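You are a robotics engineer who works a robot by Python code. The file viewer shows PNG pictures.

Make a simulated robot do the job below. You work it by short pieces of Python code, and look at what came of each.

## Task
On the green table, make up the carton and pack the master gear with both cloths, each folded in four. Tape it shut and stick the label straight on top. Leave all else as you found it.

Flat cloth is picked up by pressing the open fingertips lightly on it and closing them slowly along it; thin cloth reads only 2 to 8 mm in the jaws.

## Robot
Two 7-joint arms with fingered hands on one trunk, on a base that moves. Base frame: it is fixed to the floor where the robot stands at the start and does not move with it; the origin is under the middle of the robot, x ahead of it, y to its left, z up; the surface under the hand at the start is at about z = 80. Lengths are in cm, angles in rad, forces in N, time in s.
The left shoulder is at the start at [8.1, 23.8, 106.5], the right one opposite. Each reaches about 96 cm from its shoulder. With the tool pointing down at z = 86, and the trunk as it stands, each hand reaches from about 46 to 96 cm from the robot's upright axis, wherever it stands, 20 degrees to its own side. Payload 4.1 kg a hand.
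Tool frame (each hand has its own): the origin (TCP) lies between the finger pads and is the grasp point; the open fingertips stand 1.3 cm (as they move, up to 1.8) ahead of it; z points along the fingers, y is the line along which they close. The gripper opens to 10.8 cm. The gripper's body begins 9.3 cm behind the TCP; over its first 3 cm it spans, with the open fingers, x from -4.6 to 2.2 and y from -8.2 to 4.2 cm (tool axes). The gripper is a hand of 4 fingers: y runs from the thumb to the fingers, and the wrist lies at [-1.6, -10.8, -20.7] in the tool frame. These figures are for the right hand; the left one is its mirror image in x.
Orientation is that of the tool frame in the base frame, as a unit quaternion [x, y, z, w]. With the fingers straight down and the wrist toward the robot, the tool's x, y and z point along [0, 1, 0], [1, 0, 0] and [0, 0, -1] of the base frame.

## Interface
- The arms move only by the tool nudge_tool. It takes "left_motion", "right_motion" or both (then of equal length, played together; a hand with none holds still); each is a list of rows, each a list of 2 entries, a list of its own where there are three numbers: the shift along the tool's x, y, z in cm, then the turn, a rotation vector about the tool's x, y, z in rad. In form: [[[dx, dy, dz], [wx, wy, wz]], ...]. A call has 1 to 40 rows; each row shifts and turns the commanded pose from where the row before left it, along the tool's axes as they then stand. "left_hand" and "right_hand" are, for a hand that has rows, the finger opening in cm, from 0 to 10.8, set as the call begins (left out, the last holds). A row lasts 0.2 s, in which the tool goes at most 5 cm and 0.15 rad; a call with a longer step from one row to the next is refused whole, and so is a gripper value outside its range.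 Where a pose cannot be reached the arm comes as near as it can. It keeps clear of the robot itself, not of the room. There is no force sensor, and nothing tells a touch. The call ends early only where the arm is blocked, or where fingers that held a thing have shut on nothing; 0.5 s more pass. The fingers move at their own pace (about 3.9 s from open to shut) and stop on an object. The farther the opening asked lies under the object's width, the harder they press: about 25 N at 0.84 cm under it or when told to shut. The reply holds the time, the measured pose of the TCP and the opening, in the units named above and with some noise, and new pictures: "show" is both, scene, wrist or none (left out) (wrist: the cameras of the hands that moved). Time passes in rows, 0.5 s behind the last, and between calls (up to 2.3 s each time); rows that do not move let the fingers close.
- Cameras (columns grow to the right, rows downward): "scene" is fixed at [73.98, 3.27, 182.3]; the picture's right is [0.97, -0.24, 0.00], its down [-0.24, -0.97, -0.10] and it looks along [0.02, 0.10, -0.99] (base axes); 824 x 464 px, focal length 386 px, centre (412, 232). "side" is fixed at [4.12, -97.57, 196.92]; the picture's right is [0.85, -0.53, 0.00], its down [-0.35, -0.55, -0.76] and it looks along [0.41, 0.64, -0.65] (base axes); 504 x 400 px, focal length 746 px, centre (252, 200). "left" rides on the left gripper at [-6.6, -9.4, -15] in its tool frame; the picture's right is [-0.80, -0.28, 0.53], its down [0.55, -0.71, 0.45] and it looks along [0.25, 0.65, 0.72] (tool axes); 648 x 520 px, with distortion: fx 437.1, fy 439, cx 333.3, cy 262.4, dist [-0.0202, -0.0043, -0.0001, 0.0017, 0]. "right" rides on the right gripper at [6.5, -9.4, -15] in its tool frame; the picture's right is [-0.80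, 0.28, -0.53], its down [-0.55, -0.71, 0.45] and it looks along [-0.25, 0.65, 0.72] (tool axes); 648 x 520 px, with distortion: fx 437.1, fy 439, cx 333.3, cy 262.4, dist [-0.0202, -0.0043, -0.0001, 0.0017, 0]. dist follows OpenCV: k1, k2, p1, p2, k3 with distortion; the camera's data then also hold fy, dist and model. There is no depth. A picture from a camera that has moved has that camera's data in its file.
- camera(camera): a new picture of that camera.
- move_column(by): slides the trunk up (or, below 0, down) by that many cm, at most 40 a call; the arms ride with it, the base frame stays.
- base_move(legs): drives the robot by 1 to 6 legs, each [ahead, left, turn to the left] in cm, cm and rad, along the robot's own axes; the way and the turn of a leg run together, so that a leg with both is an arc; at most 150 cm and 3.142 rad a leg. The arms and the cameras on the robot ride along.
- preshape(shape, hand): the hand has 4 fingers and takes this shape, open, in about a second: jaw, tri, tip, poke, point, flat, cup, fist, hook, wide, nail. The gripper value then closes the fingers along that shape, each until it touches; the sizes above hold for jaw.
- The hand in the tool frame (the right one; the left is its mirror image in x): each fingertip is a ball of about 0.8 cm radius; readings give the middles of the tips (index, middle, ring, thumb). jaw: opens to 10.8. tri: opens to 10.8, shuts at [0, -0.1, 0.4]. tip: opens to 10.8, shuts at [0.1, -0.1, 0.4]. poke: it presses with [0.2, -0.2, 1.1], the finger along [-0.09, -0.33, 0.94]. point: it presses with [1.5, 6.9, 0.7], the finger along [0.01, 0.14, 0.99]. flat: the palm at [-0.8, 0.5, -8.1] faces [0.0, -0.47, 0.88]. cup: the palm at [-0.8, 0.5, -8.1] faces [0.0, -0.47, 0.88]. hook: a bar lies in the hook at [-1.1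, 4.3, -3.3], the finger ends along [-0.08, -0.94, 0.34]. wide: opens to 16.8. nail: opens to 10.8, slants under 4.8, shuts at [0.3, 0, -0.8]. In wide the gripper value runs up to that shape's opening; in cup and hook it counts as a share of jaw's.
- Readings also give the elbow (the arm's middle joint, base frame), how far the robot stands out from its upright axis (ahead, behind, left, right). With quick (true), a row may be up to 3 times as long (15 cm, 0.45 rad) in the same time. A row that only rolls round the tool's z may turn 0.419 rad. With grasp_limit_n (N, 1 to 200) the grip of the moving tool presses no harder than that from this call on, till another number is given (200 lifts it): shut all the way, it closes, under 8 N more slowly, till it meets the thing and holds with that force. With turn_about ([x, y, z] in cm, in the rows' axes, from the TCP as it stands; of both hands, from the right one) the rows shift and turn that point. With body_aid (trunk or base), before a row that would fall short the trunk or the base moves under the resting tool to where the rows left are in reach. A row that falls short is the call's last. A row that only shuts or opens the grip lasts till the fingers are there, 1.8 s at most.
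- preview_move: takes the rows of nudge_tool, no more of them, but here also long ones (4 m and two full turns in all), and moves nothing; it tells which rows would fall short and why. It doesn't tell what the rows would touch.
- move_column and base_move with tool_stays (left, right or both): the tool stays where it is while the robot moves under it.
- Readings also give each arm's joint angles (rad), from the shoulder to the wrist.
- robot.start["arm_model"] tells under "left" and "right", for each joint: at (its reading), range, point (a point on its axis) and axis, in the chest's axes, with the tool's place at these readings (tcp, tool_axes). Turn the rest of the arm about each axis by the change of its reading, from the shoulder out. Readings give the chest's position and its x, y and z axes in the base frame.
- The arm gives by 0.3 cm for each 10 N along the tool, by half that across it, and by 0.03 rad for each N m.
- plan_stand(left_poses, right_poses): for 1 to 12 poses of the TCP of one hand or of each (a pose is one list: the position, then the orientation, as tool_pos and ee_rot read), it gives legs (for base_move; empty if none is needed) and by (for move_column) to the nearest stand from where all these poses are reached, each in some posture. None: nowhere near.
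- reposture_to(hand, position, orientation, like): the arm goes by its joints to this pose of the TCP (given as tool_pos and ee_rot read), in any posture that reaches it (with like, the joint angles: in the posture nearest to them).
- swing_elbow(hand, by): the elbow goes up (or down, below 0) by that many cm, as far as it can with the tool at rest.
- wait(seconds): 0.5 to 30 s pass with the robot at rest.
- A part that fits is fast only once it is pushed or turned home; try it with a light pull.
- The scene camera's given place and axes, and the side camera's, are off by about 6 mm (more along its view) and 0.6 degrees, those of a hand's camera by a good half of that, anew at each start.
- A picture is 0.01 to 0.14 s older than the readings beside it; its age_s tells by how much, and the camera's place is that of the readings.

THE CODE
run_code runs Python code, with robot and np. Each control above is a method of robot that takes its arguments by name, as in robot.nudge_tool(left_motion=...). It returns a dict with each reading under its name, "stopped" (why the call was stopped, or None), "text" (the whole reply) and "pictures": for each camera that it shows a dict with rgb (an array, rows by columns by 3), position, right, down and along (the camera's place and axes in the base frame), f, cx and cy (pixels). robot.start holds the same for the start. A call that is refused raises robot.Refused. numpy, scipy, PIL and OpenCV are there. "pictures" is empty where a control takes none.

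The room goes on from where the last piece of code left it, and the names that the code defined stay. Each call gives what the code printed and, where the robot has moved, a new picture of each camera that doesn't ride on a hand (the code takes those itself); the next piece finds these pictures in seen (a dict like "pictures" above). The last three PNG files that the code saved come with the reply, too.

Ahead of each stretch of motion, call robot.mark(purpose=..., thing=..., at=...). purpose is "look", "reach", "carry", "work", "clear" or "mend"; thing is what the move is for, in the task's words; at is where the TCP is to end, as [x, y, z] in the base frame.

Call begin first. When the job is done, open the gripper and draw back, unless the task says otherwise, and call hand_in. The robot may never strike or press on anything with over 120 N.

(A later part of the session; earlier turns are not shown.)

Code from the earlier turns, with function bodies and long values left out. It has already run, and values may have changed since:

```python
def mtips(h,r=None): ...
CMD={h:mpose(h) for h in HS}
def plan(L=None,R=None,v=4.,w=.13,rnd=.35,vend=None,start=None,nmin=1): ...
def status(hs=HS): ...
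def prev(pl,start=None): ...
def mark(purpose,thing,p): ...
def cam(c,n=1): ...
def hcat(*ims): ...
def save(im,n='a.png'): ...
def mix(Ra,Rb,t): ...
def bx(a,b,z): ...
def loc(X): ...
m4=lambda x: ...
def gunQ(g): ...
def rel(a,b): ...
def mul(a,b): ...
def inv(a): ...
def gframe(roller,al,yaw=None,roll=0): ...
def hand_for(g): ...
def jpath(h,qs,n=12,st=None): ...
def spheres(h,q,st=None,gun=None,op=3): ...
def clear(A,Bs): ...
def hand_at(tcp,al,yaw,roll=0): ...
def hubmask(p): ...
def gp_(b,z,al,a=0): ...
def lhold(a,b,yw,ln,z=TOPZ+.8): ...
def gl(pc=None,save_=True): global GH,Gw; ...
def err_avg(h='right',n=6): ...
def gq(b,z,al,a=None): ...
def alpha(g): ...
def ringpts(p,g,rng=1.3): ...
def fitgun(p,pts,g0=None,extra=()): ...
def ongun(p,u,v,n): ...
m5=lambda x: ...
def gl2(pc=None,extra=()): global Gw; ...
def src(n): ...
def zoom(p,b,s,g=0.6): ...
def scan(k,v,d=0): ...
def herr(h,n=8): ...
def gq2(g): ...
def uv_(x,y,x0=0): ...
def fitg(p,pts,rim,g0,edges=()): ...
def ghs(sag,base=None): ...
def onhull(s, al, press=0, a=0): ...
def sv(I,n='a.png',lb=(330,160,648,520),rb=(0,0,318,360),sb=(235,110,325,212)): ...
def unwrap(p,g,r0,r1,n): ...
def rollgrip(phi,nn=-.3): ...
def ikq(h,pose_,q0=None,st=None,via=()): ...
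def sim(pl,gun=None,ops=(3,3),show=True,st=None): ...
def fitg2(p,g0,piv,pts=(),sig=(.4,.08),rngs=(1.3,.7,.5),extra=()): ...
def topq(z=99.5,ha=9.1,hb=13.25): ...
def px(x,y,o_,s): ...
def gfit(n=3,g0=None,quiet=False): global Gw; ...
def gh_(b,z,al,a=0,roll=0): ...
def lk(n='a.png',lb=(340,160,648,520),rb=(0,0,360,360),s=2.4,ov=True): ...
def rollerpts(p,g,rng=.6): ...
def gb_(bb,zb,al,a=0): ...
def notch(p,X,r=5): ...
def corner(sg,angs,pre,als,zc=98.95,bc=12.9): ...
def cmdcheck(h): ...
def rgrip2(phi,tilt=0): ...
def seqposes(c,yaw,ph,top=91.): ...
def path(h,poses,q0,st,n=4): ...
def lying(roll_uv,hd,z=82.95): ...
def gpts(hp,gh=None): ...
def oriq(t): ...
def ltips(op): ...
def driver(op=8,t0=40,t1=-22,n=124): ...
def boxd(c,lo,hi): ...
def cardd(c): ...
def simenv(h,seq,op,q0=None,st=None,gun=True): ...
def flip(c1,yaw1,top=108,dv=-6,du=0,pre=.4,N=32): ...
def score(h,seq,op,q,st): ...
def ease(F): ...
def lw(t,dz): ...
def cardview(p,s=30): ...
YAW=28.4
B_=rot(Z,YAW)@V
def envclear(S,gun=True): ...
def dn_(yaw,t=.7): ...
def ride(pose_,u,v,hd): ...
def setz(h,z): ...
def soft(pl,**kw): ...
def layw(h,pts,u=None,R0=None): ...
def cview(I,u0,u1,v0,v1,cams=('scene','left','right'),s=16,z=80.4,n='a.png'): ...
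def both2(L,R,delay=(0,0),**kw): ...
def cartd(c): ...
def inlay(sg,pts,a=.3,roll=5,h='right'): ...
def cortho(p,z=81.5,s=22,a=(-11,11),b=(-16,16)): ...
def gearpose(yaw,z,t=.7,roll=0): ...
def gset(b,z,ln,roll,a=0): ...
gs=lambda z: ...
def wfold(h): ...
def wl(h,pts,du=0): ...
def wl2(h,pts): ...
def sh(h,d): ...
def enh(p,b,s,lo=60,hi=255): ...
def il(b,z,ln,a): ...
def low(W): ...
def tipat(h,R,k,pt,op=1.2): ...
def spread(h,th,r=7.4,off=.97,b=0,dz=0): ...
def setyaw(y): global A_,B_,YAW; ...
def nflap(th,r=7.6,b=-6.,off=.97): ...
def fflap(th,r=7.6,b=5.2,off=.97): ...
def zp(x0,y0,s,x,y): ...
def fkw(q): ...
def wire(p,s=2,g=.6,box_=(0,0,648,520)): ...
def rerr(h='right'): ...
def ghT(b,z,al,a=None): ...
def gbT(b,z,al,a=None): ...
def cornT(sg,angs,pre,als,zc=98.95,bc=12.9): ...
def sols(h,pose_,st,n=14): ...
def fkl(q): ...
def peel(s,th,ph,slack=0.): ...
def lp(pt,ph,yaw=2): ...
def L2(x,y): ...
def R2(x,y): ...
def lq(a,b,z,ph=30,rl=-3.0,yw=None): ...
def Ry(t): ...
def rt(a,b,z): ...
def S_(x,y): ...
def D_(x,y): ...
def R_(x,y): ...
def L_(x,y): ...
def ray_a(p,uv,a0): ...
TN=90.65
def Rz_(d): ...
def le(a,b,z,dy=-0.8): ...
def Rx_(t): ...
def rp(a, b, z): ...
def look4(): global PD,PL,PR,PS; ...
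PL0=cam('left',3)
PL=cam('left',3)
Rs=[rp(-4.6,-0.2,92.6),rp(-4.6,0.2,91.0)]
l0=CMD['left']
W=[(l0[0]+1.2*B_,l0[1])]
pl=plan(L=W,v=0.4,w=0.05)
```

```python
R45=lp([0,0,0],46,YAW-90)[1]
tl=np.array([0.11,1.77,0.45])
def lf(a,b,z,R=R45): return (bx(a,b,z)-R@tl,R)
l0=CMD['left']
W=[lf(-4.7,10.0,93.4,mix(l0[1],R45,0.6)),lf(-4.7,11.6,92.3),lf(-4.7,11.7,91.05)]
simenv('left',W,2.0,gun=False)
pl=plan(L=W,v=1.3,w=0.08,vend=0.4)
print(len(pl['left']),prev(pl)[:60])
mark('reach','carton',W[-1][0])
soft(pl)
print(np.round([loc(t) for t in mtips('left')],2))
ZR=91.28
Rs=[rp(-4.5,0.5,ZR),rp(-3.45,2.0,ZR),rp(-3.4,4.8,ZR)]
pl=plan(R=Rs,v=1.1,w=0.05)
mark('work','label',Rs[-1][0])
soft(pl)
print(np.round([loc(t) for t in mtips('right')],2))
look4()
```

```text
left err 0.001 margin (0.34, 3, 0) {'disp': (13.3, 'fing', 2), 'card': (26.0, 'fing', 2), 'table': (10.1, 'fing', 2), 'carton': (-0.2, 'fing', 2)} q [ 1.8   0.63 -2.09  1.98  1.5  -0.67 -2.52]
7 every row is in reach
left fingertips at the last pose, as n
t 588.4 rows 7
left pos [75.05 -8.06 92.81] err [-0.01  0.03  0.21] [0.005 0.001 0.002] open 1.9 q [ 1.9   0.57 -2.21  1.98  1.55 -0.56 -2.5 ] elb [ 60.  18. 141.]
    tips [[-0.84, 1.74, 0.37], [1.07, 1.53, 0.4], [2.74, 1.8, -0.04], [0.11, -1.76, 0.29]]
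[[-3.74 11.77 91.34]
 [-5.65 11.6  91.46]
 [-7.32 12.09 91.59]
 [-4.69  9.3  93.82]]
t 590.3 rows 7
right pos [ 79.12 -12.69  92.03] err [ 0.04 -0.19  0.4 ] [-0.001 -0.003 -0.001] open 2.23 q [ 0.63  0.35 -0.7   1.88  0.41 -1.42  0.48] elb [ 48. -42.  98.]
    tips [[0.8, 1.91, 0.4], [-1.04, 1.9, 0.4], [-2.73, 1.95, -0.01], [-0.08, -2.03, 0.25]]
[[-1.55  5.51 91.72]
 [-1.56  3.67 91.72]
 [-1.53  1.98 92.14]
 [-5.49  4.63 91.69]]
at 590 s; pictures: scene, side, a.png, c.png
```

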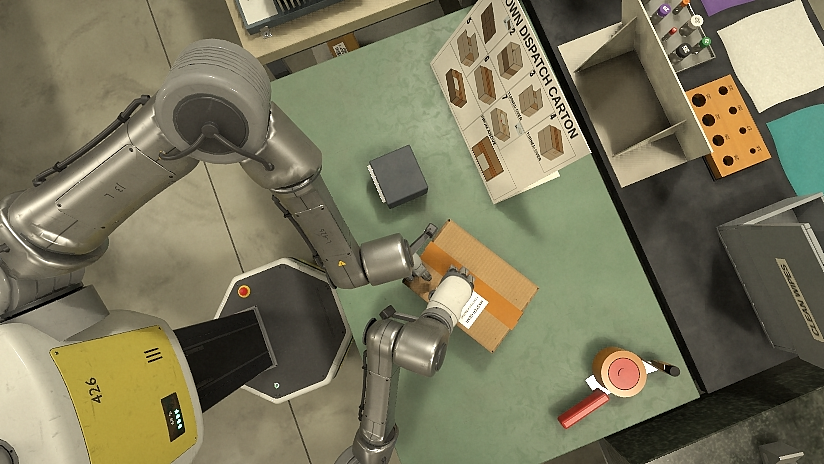

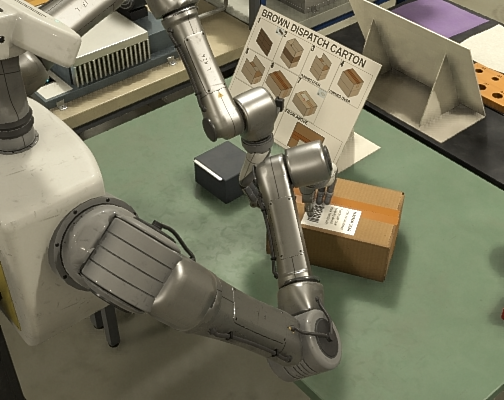

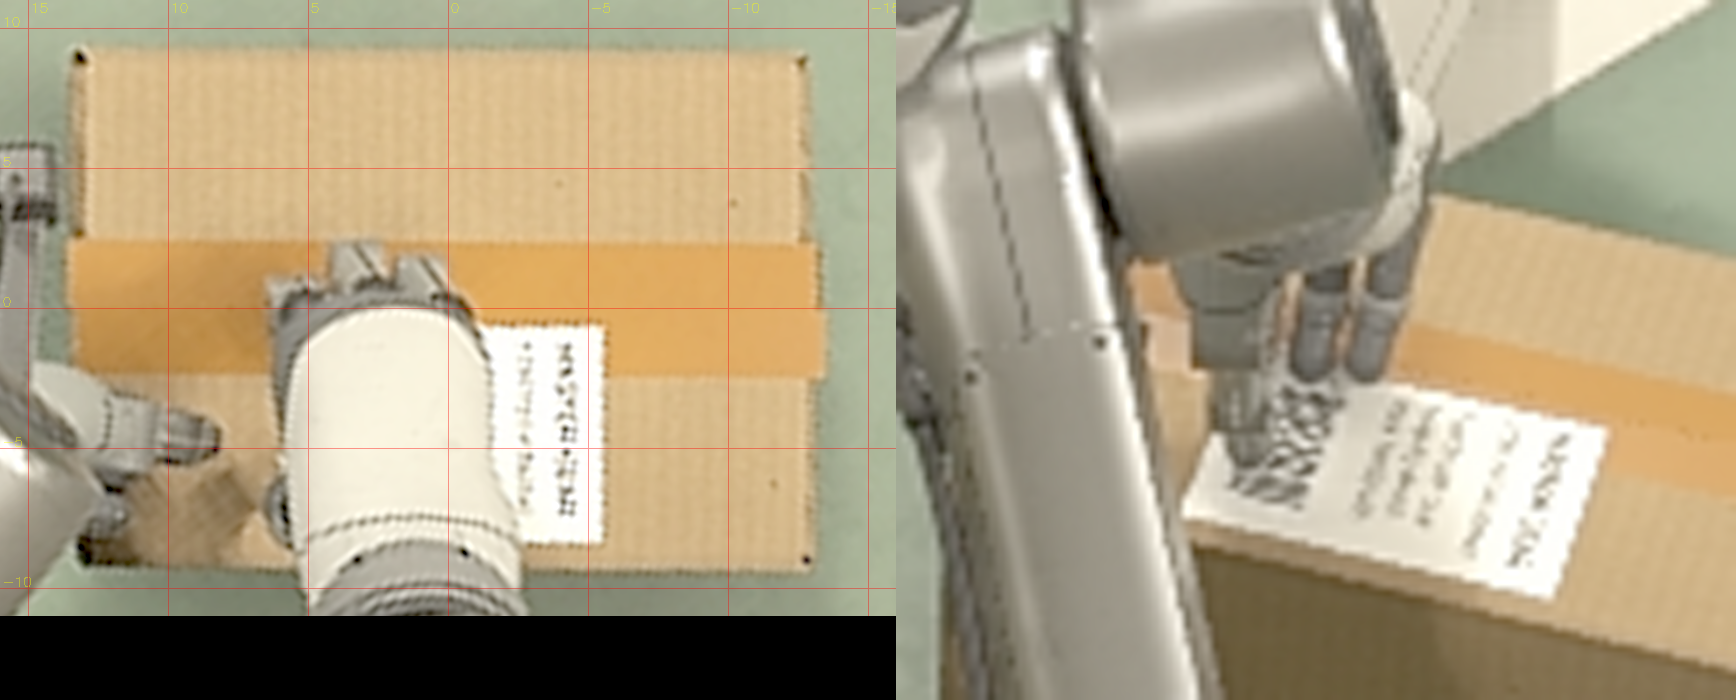

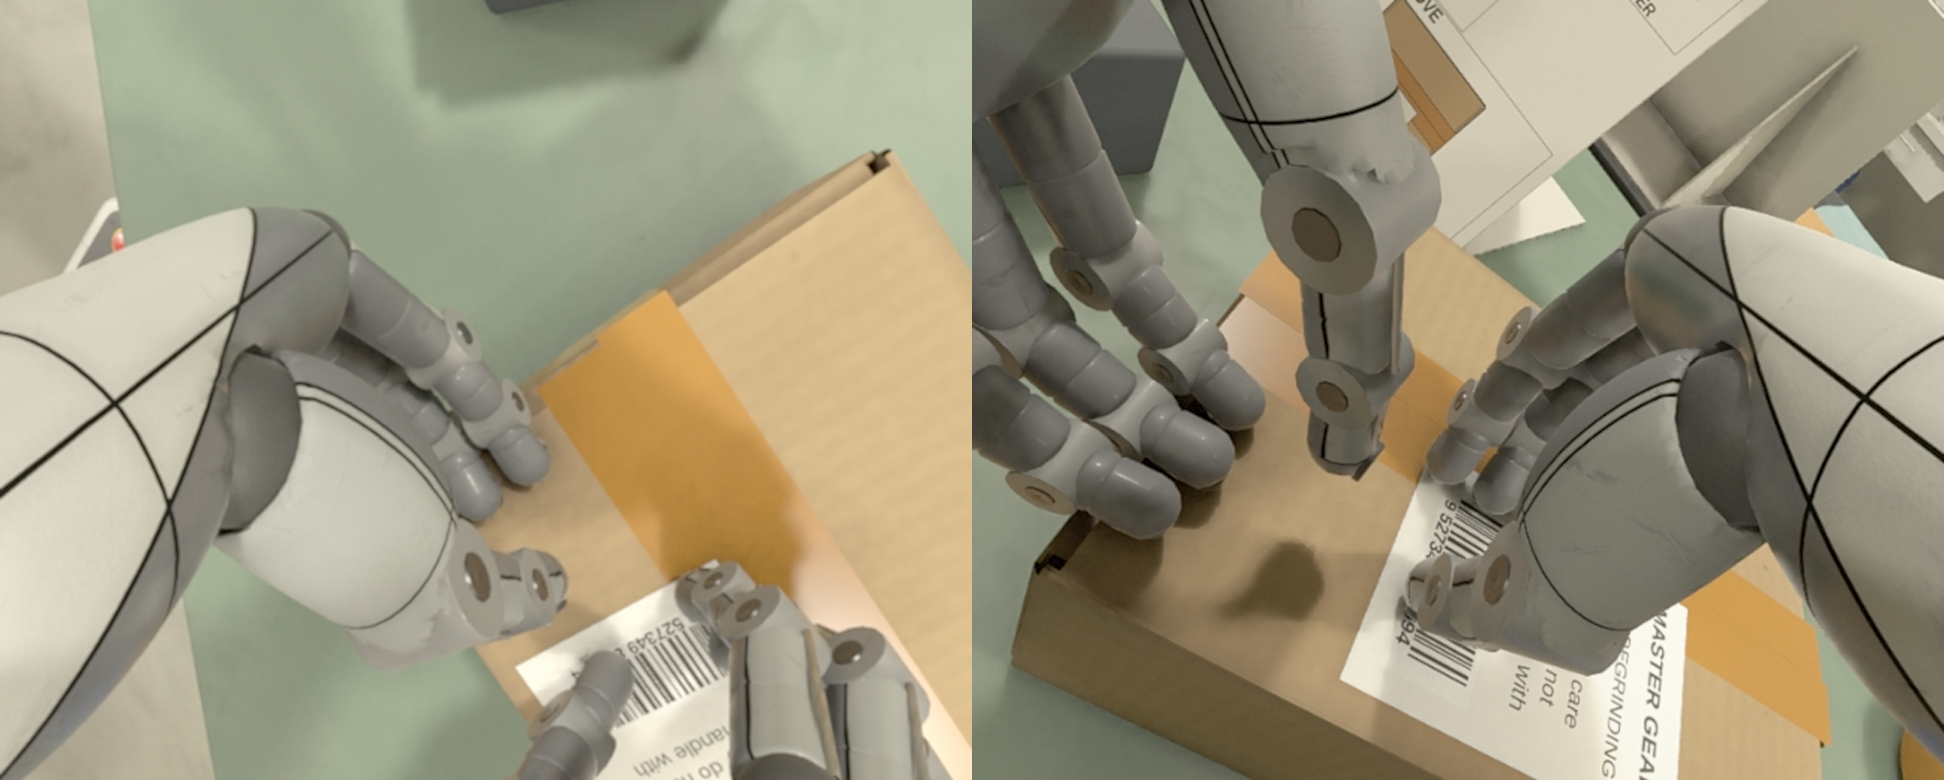

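```python
Rs=[rp(-5.6,5.0,91.18),rp(-5.6,-4.75,91.18),rp(-3.4,-4.75,91.25),rp(-3.4,1.8,91.25)]
pl=plan(R=Rs,v=1.3,w=0.05,rnd=0.15)
print(len(pl['right']))
mark('work','label',Rs[-1][0])
soft(pl)
print(np.round([loc(t) for t in mtips('right')],2))
look4()
```

```text
18
t 594.4 rows 18
right pos [ 80.64 -15.13  91.92] err [ 0.02 -0.06  0.32] [ 0.005 -0.005 -0.002] open 2.33 q [ 0.62  0.39 -0.66  1.86  0.46 -1.38  0.44] elb [ 48. -44.  98.]
    tips [[0.83, 1.68, 0.35], [-1.04, 1.9, 0.4], [-2.73, 1.95, -0.01], [0.07, -1.52, 0.22]]
[[-1.73  2.66 91.66]
 [-1.52  0.79 91.61]
 [-1.49 -0.9  92.02]
 [-4.94  1.91 91.62]]
at 594 s; pictures: scene, side, a.png, c.png
```

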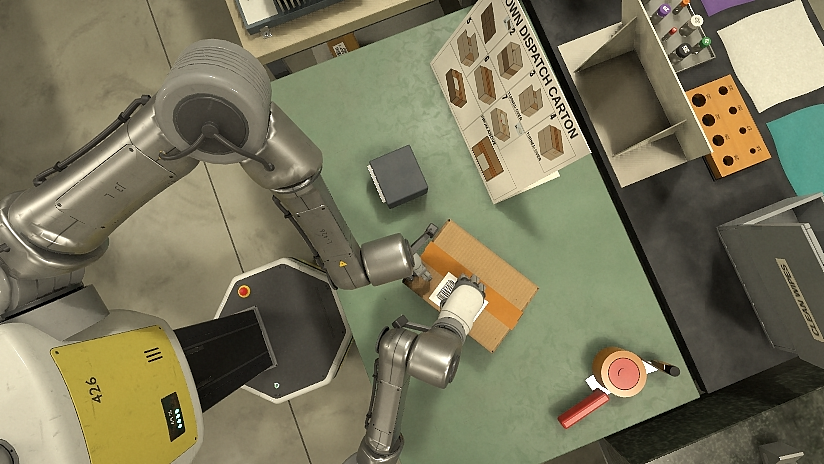

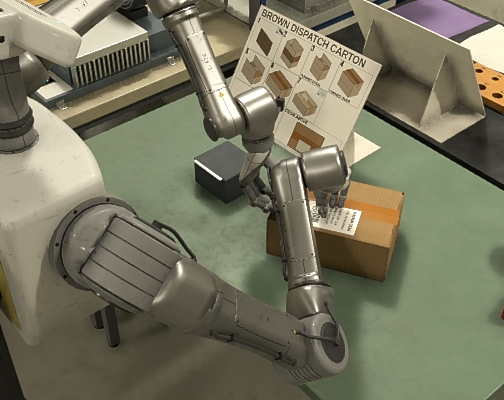

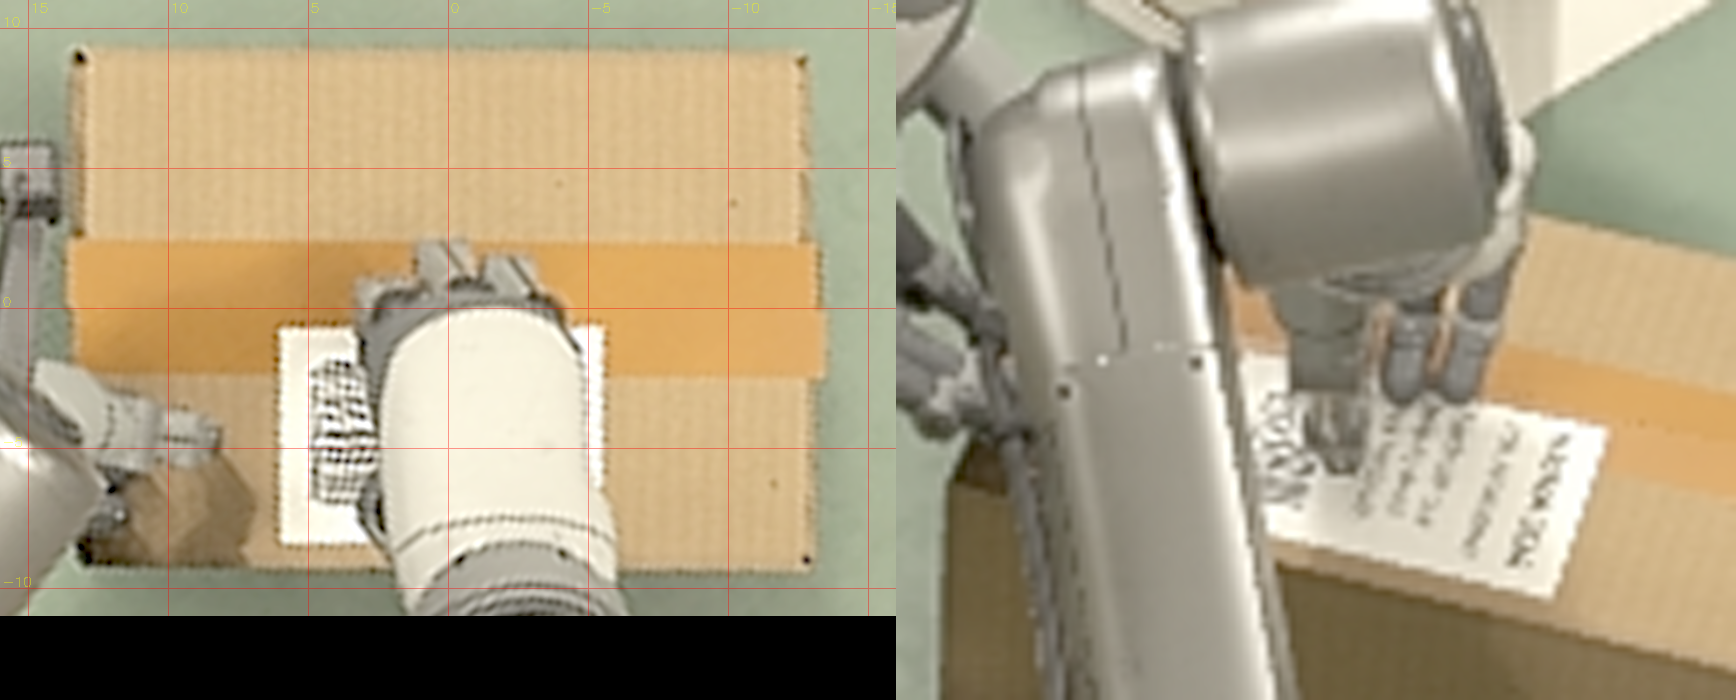

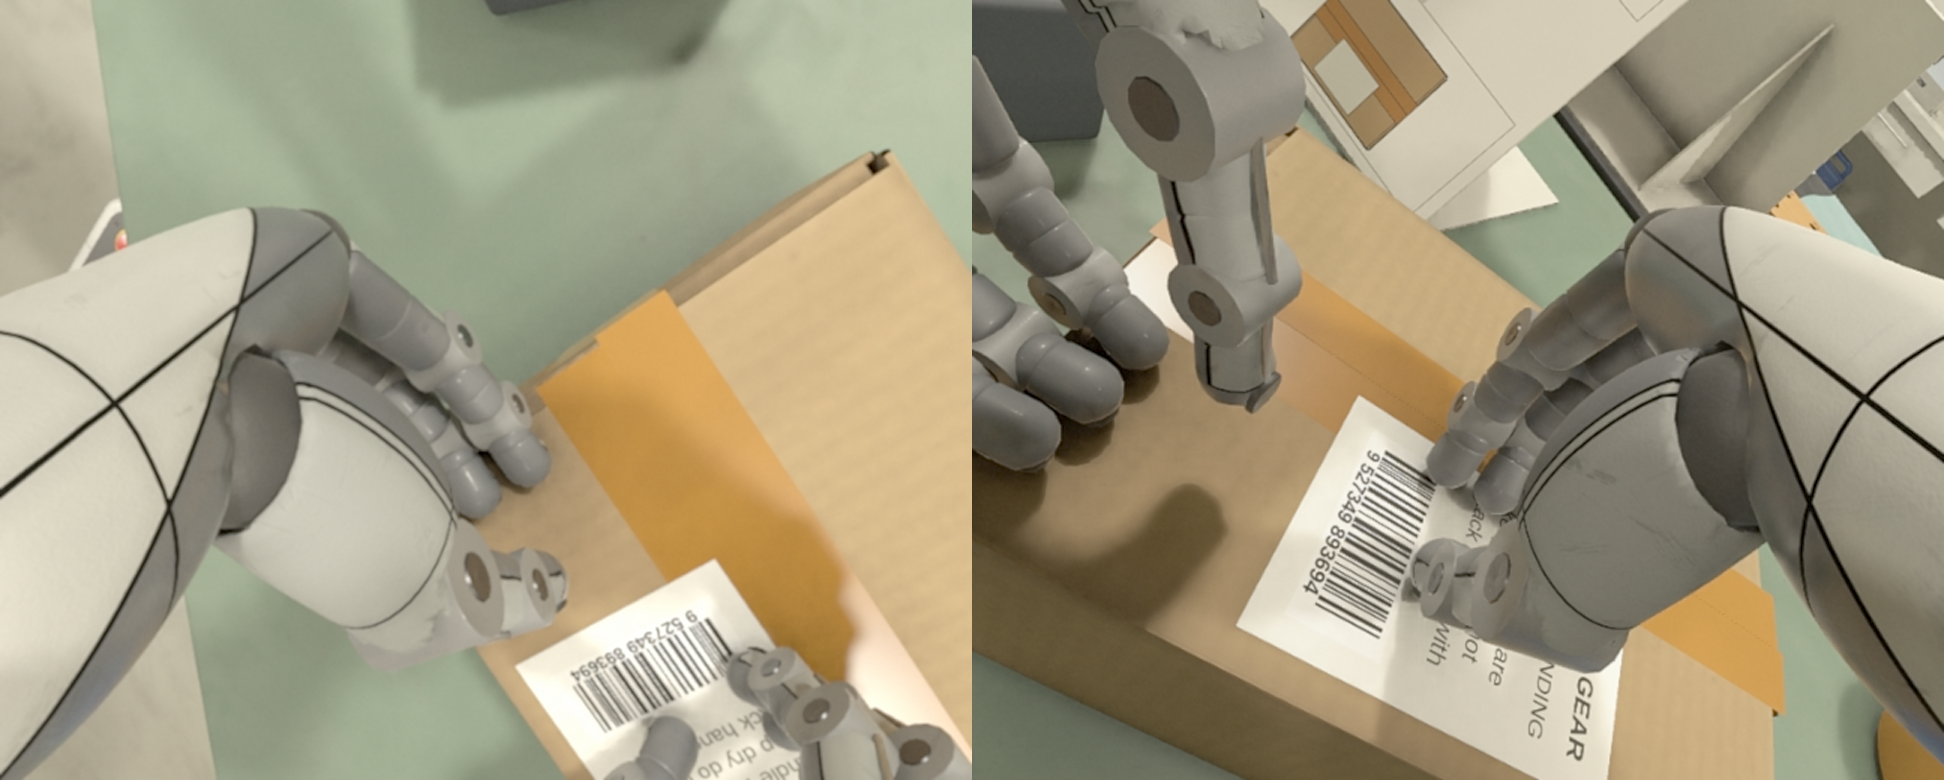

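```python
l0,r0=CMD['left'],CMD['right']
Ls=[(l0[0]+np.array([0,0,5.0])+1.5*B_,l0[1]),(bx(-7,25,108),l0[1])]
Rs=[(r0[0]+np.array([0,0,5.0])-1.0*B_,r0[1]),(bx(-15,-15,110),r0[1])]
pl=plan(L=Ls,R=Rs,v=2.6,w=0.1)
print(len(pl['left']),prev(pl)[:80])
simenv('left',Ls,10.5,gun=False); simenv('right',Rs,10.5,gun=False)
mark('clear','carton',Rs[-1][0])
soft(pl,lh=10.5,rh=10.5)
PS=cam('scene',4); PD=cam('side',4); PL=cam('left',3); PR=cam('right',3)
save(hcat(cortho(PS,z=TN,s=28),cortho(PR,z=TN,s=28)),'a.png')
save(hcat(zoom(PL,(0,0,648,520),1.5),zoom(PR,(0,0,648,520),1.5)),'c.png')
```

```text
13 every row is in reach
left fingertips at the last pose, as now bent (base frame)
left err 0.001 margin (0.07, 4, 1) {'disp': (11.4, 'fing', 0), 'card': (28.0, 'fing', 0), 'table': (12.1, 'fing', 0), 'carton': (2.6, 'fing', 0)} q [ 2.08  1.13 -2.07  2.44  1.67 -0.84 -2.64]
right err 0.002 margin (0.43, 6, 1) {'disp': (23.3, 'fing', 0), 'card': (22.6, 'fing', 0), 'table': (14.9, 'thumb', 0), 'carton': (3.9, 'thumb', 0)} q [ 0.7   0.83 -0.27  2.07  1.03 -1.58  0.33]
t 597.5 rows 13
left pos [ 65.72   2.8  108.11] err [ 0.07 -0.09  0.11] [0.007 0.002 0.002] open 10.51 q [ 2.19  1.08 -2.18  2.45  1.7  -0.75 -2.63] elb [ 49.  32. 152.]
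    tips [[-0.89, 5.84, 0.51], [0.97, 6.07, 0.41], [2.74, 6.06, 0.09], [0.73, -5.98, 0.12]]
right pos [ 79.33 -35.62 110.07] err [-0.07 -0.11  0.07] [ 0.003 -0.003 -0.002] open 10.25 q [ 0.68  0.78 -0.2   2.08  1.   -1.64  0.3 ] elb [ 48. -57. 108.]
    tips [[0.91, 6.01, 0.43], [-0.83, 5.92, 0.35], [-2.71, 6.08, -0.01], [-0.65, -5.96, 0.21]]
at 597 s; pictures: scene, side, a.png, c.png
```

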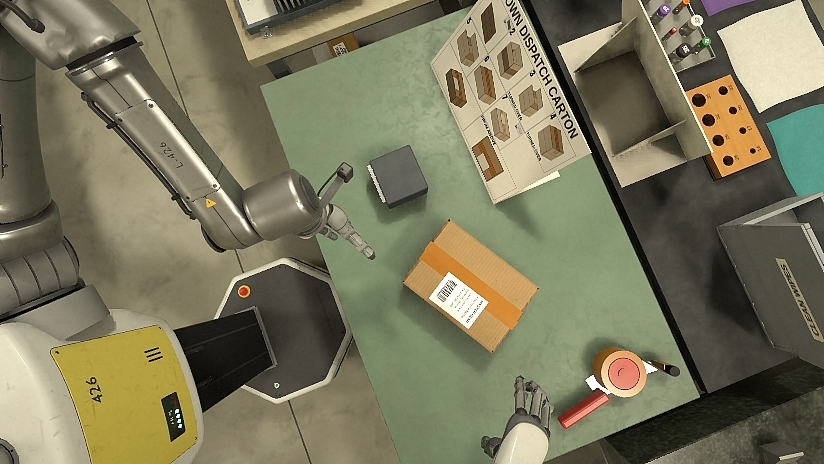

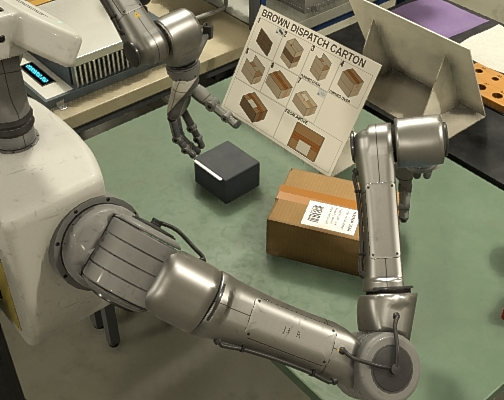

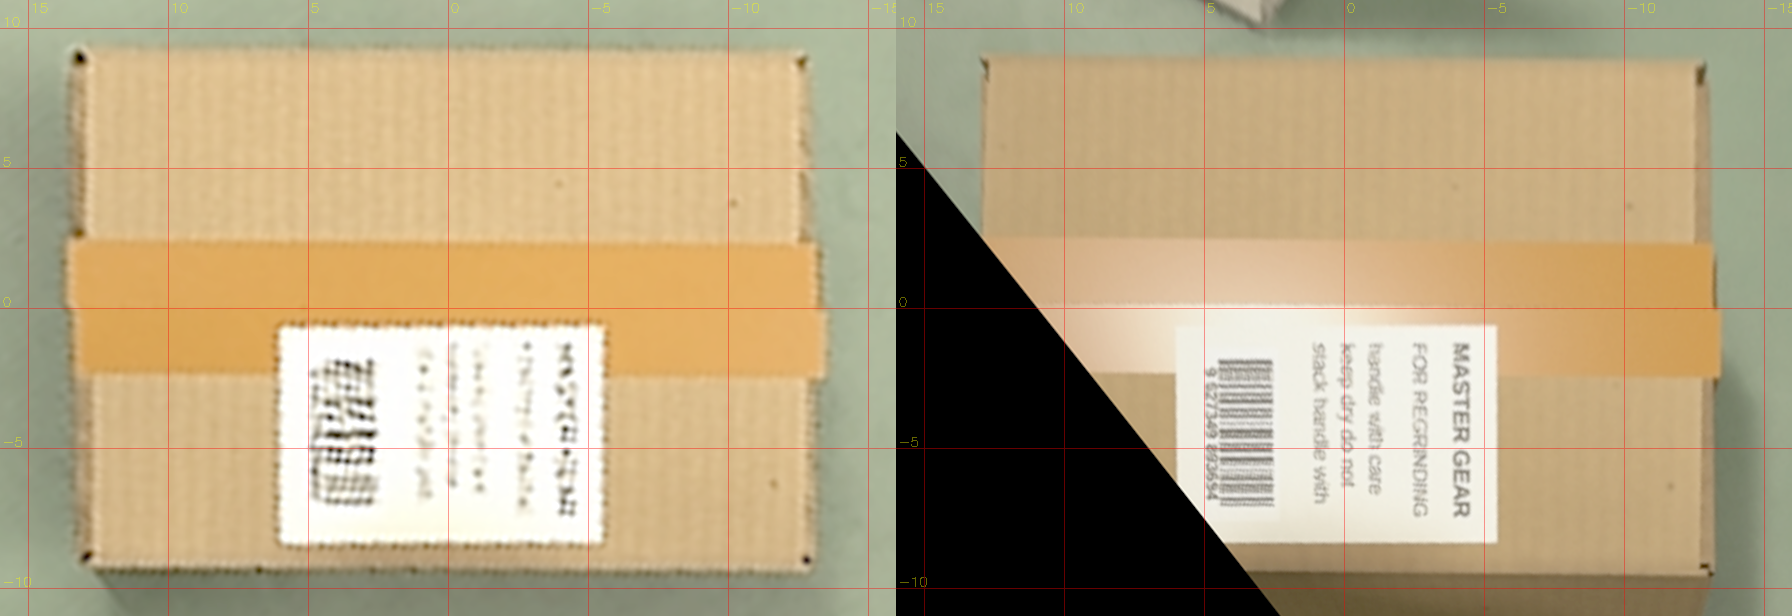

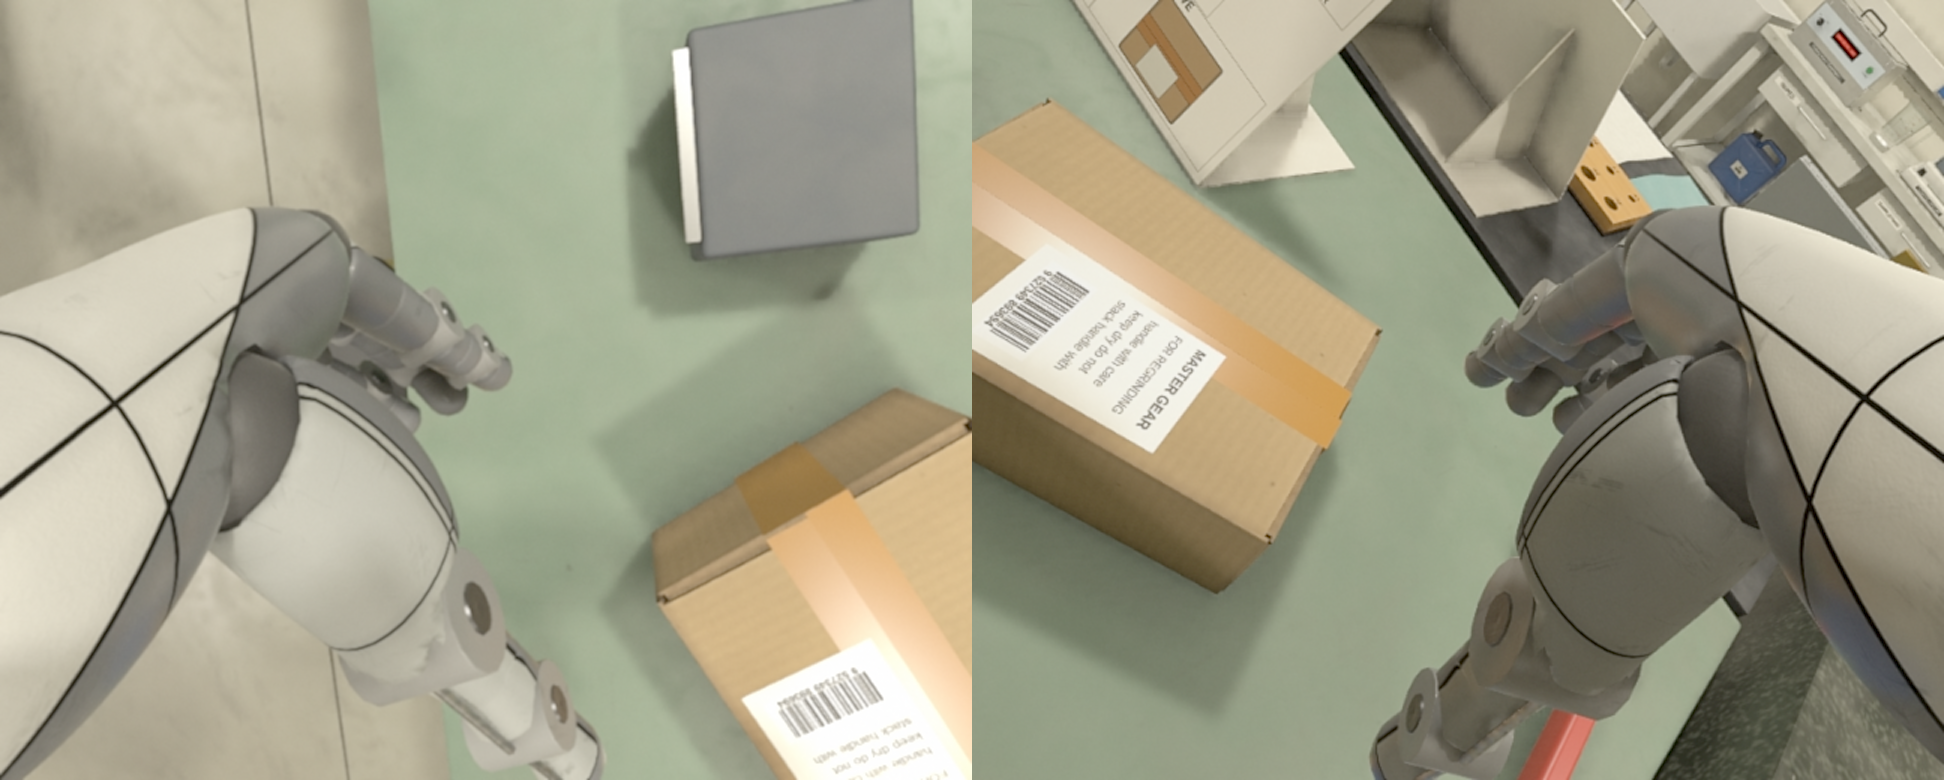

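```python
from PIL import Image
a=np.asarray(robot.start['pictures']['scene']['rgb']).astype(float); b=np.asarray(PS['rgb']).astype(float)
im=np.vstack([a,b]).astype(np.uint8)
Image.fromarray(im).resize((1236,1392),Image.LANCZOS).save('a.png')
d=np.abs(a-b).max(2); Image.fromarray(np.clip(d*3,0,255).astype(np.uint8)).resize((1648,928)).save('b.png')
a=np.asarray(robot.start['pictures']['side']['rgb']); b=np.asarray(PD['rgb'])
Image.fromarray(np.hstack([a,b]).astype(np.uint8)).resize((1814,720),Image.LANCZOS).save('c.png')
```

```text
at 597 s; pictures: a.png, b.png, c.png
```

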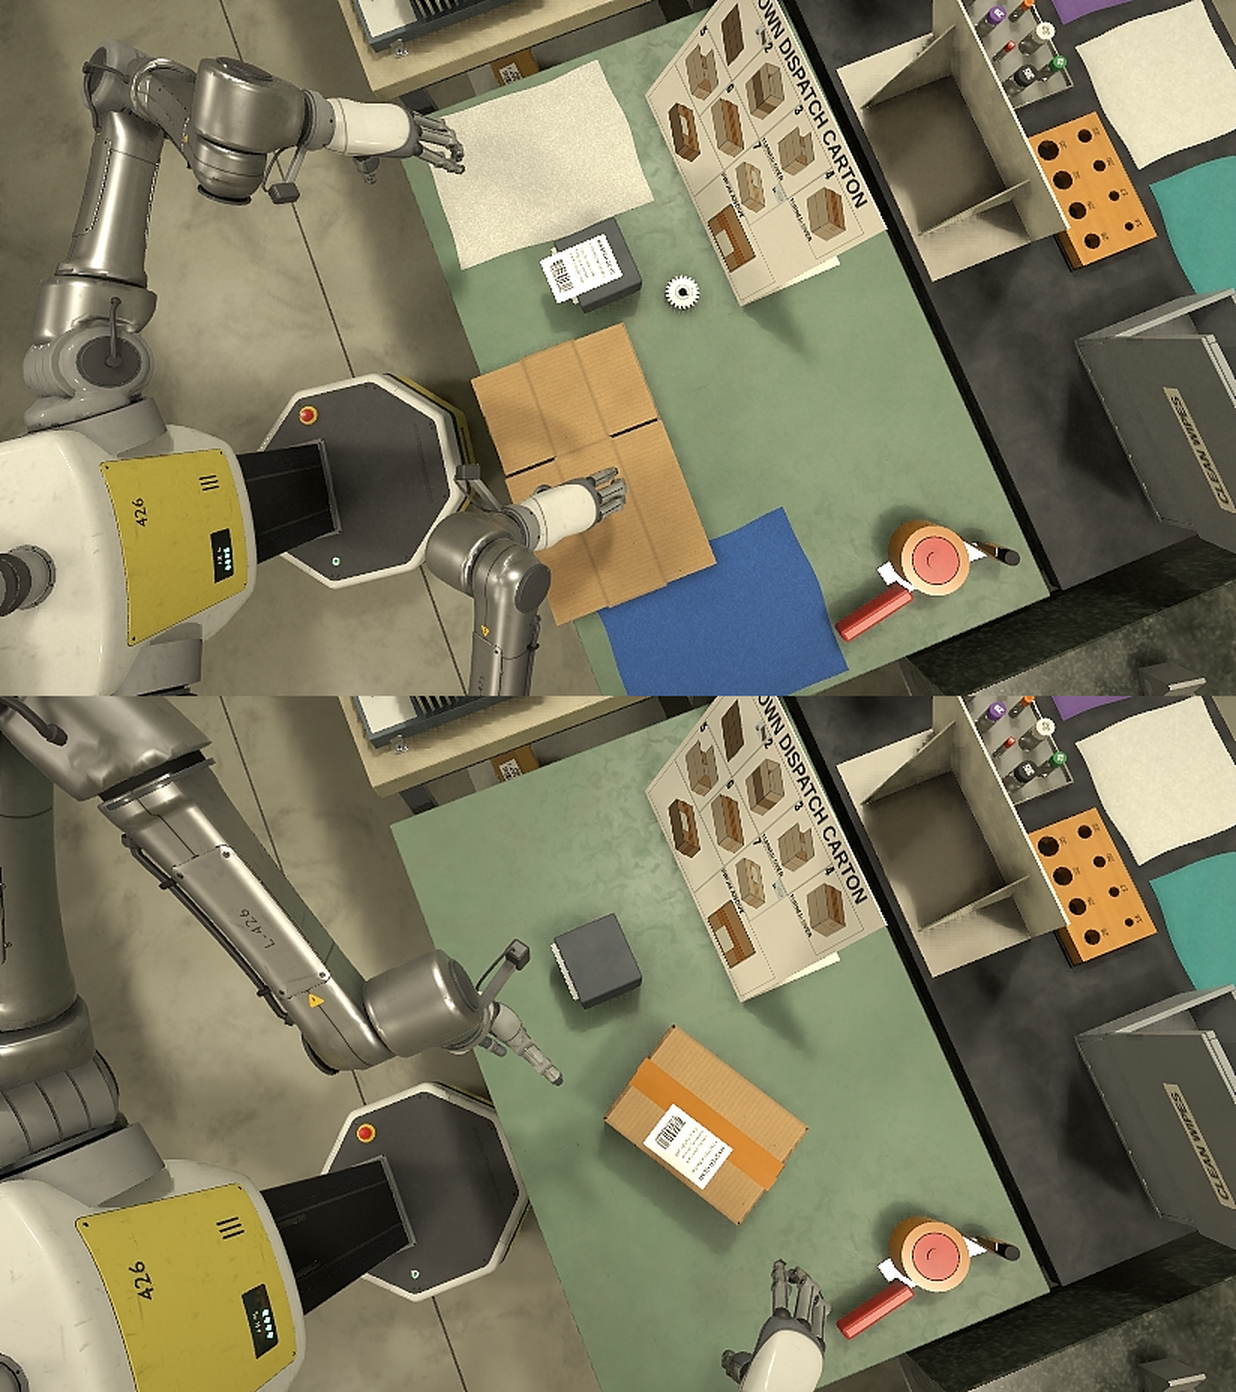

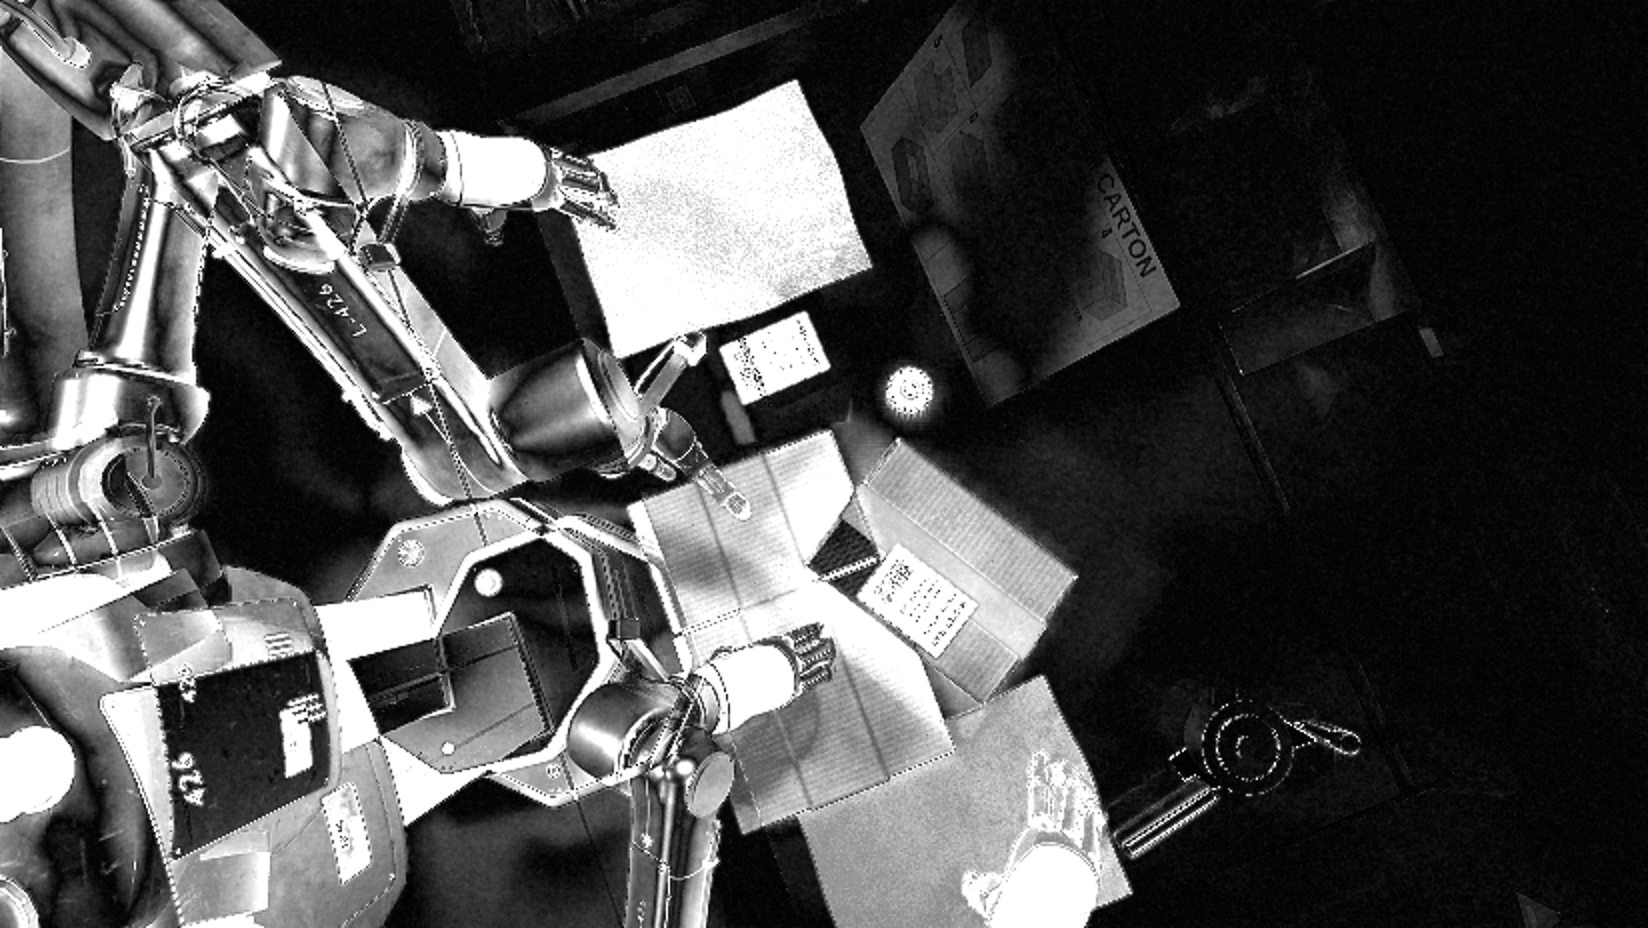

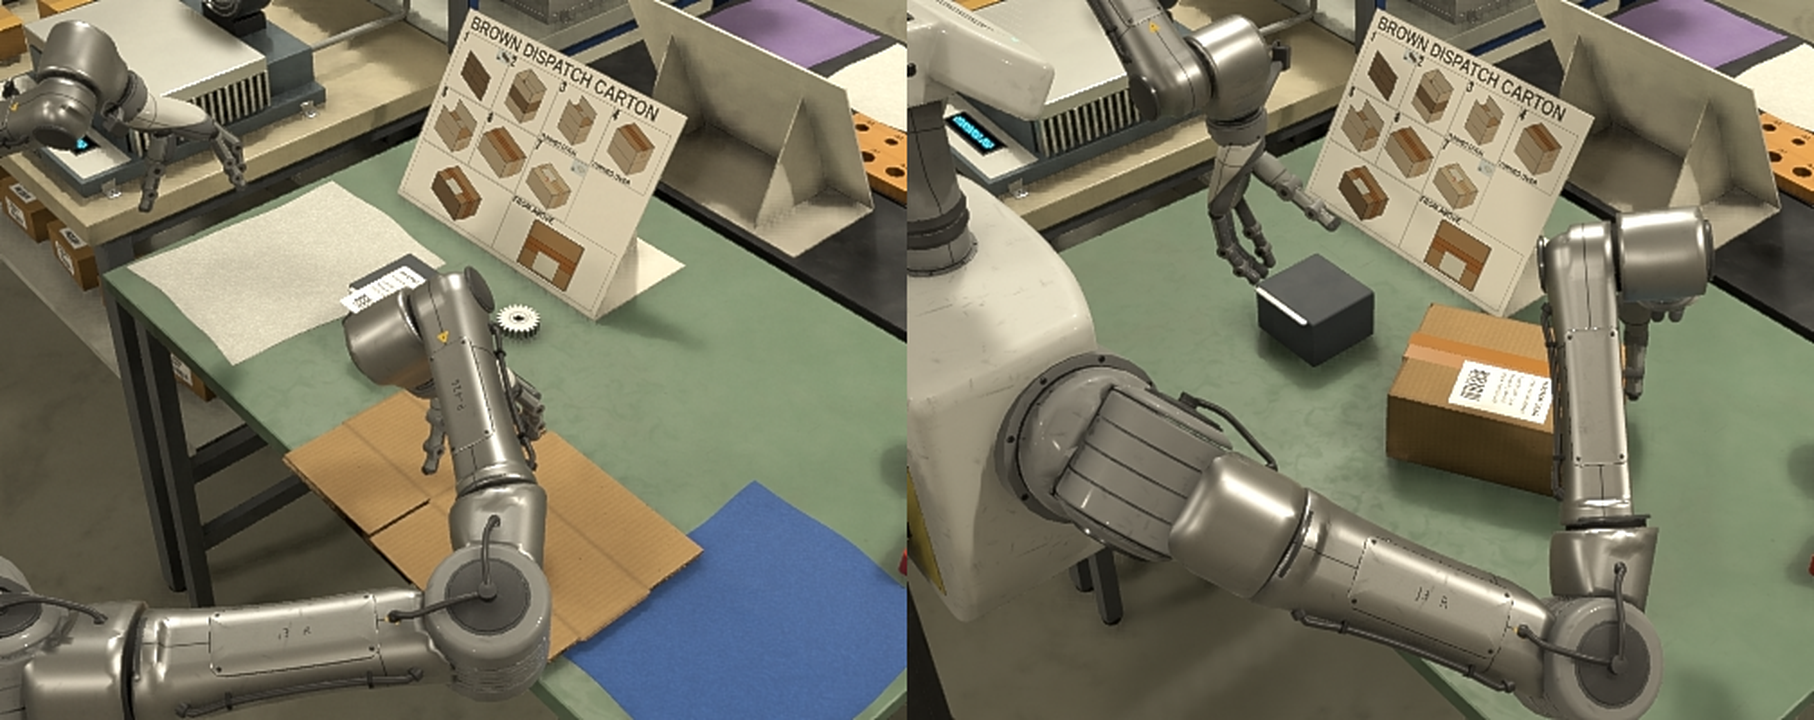

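Request:
hand_in()

```text
Handed in.
```

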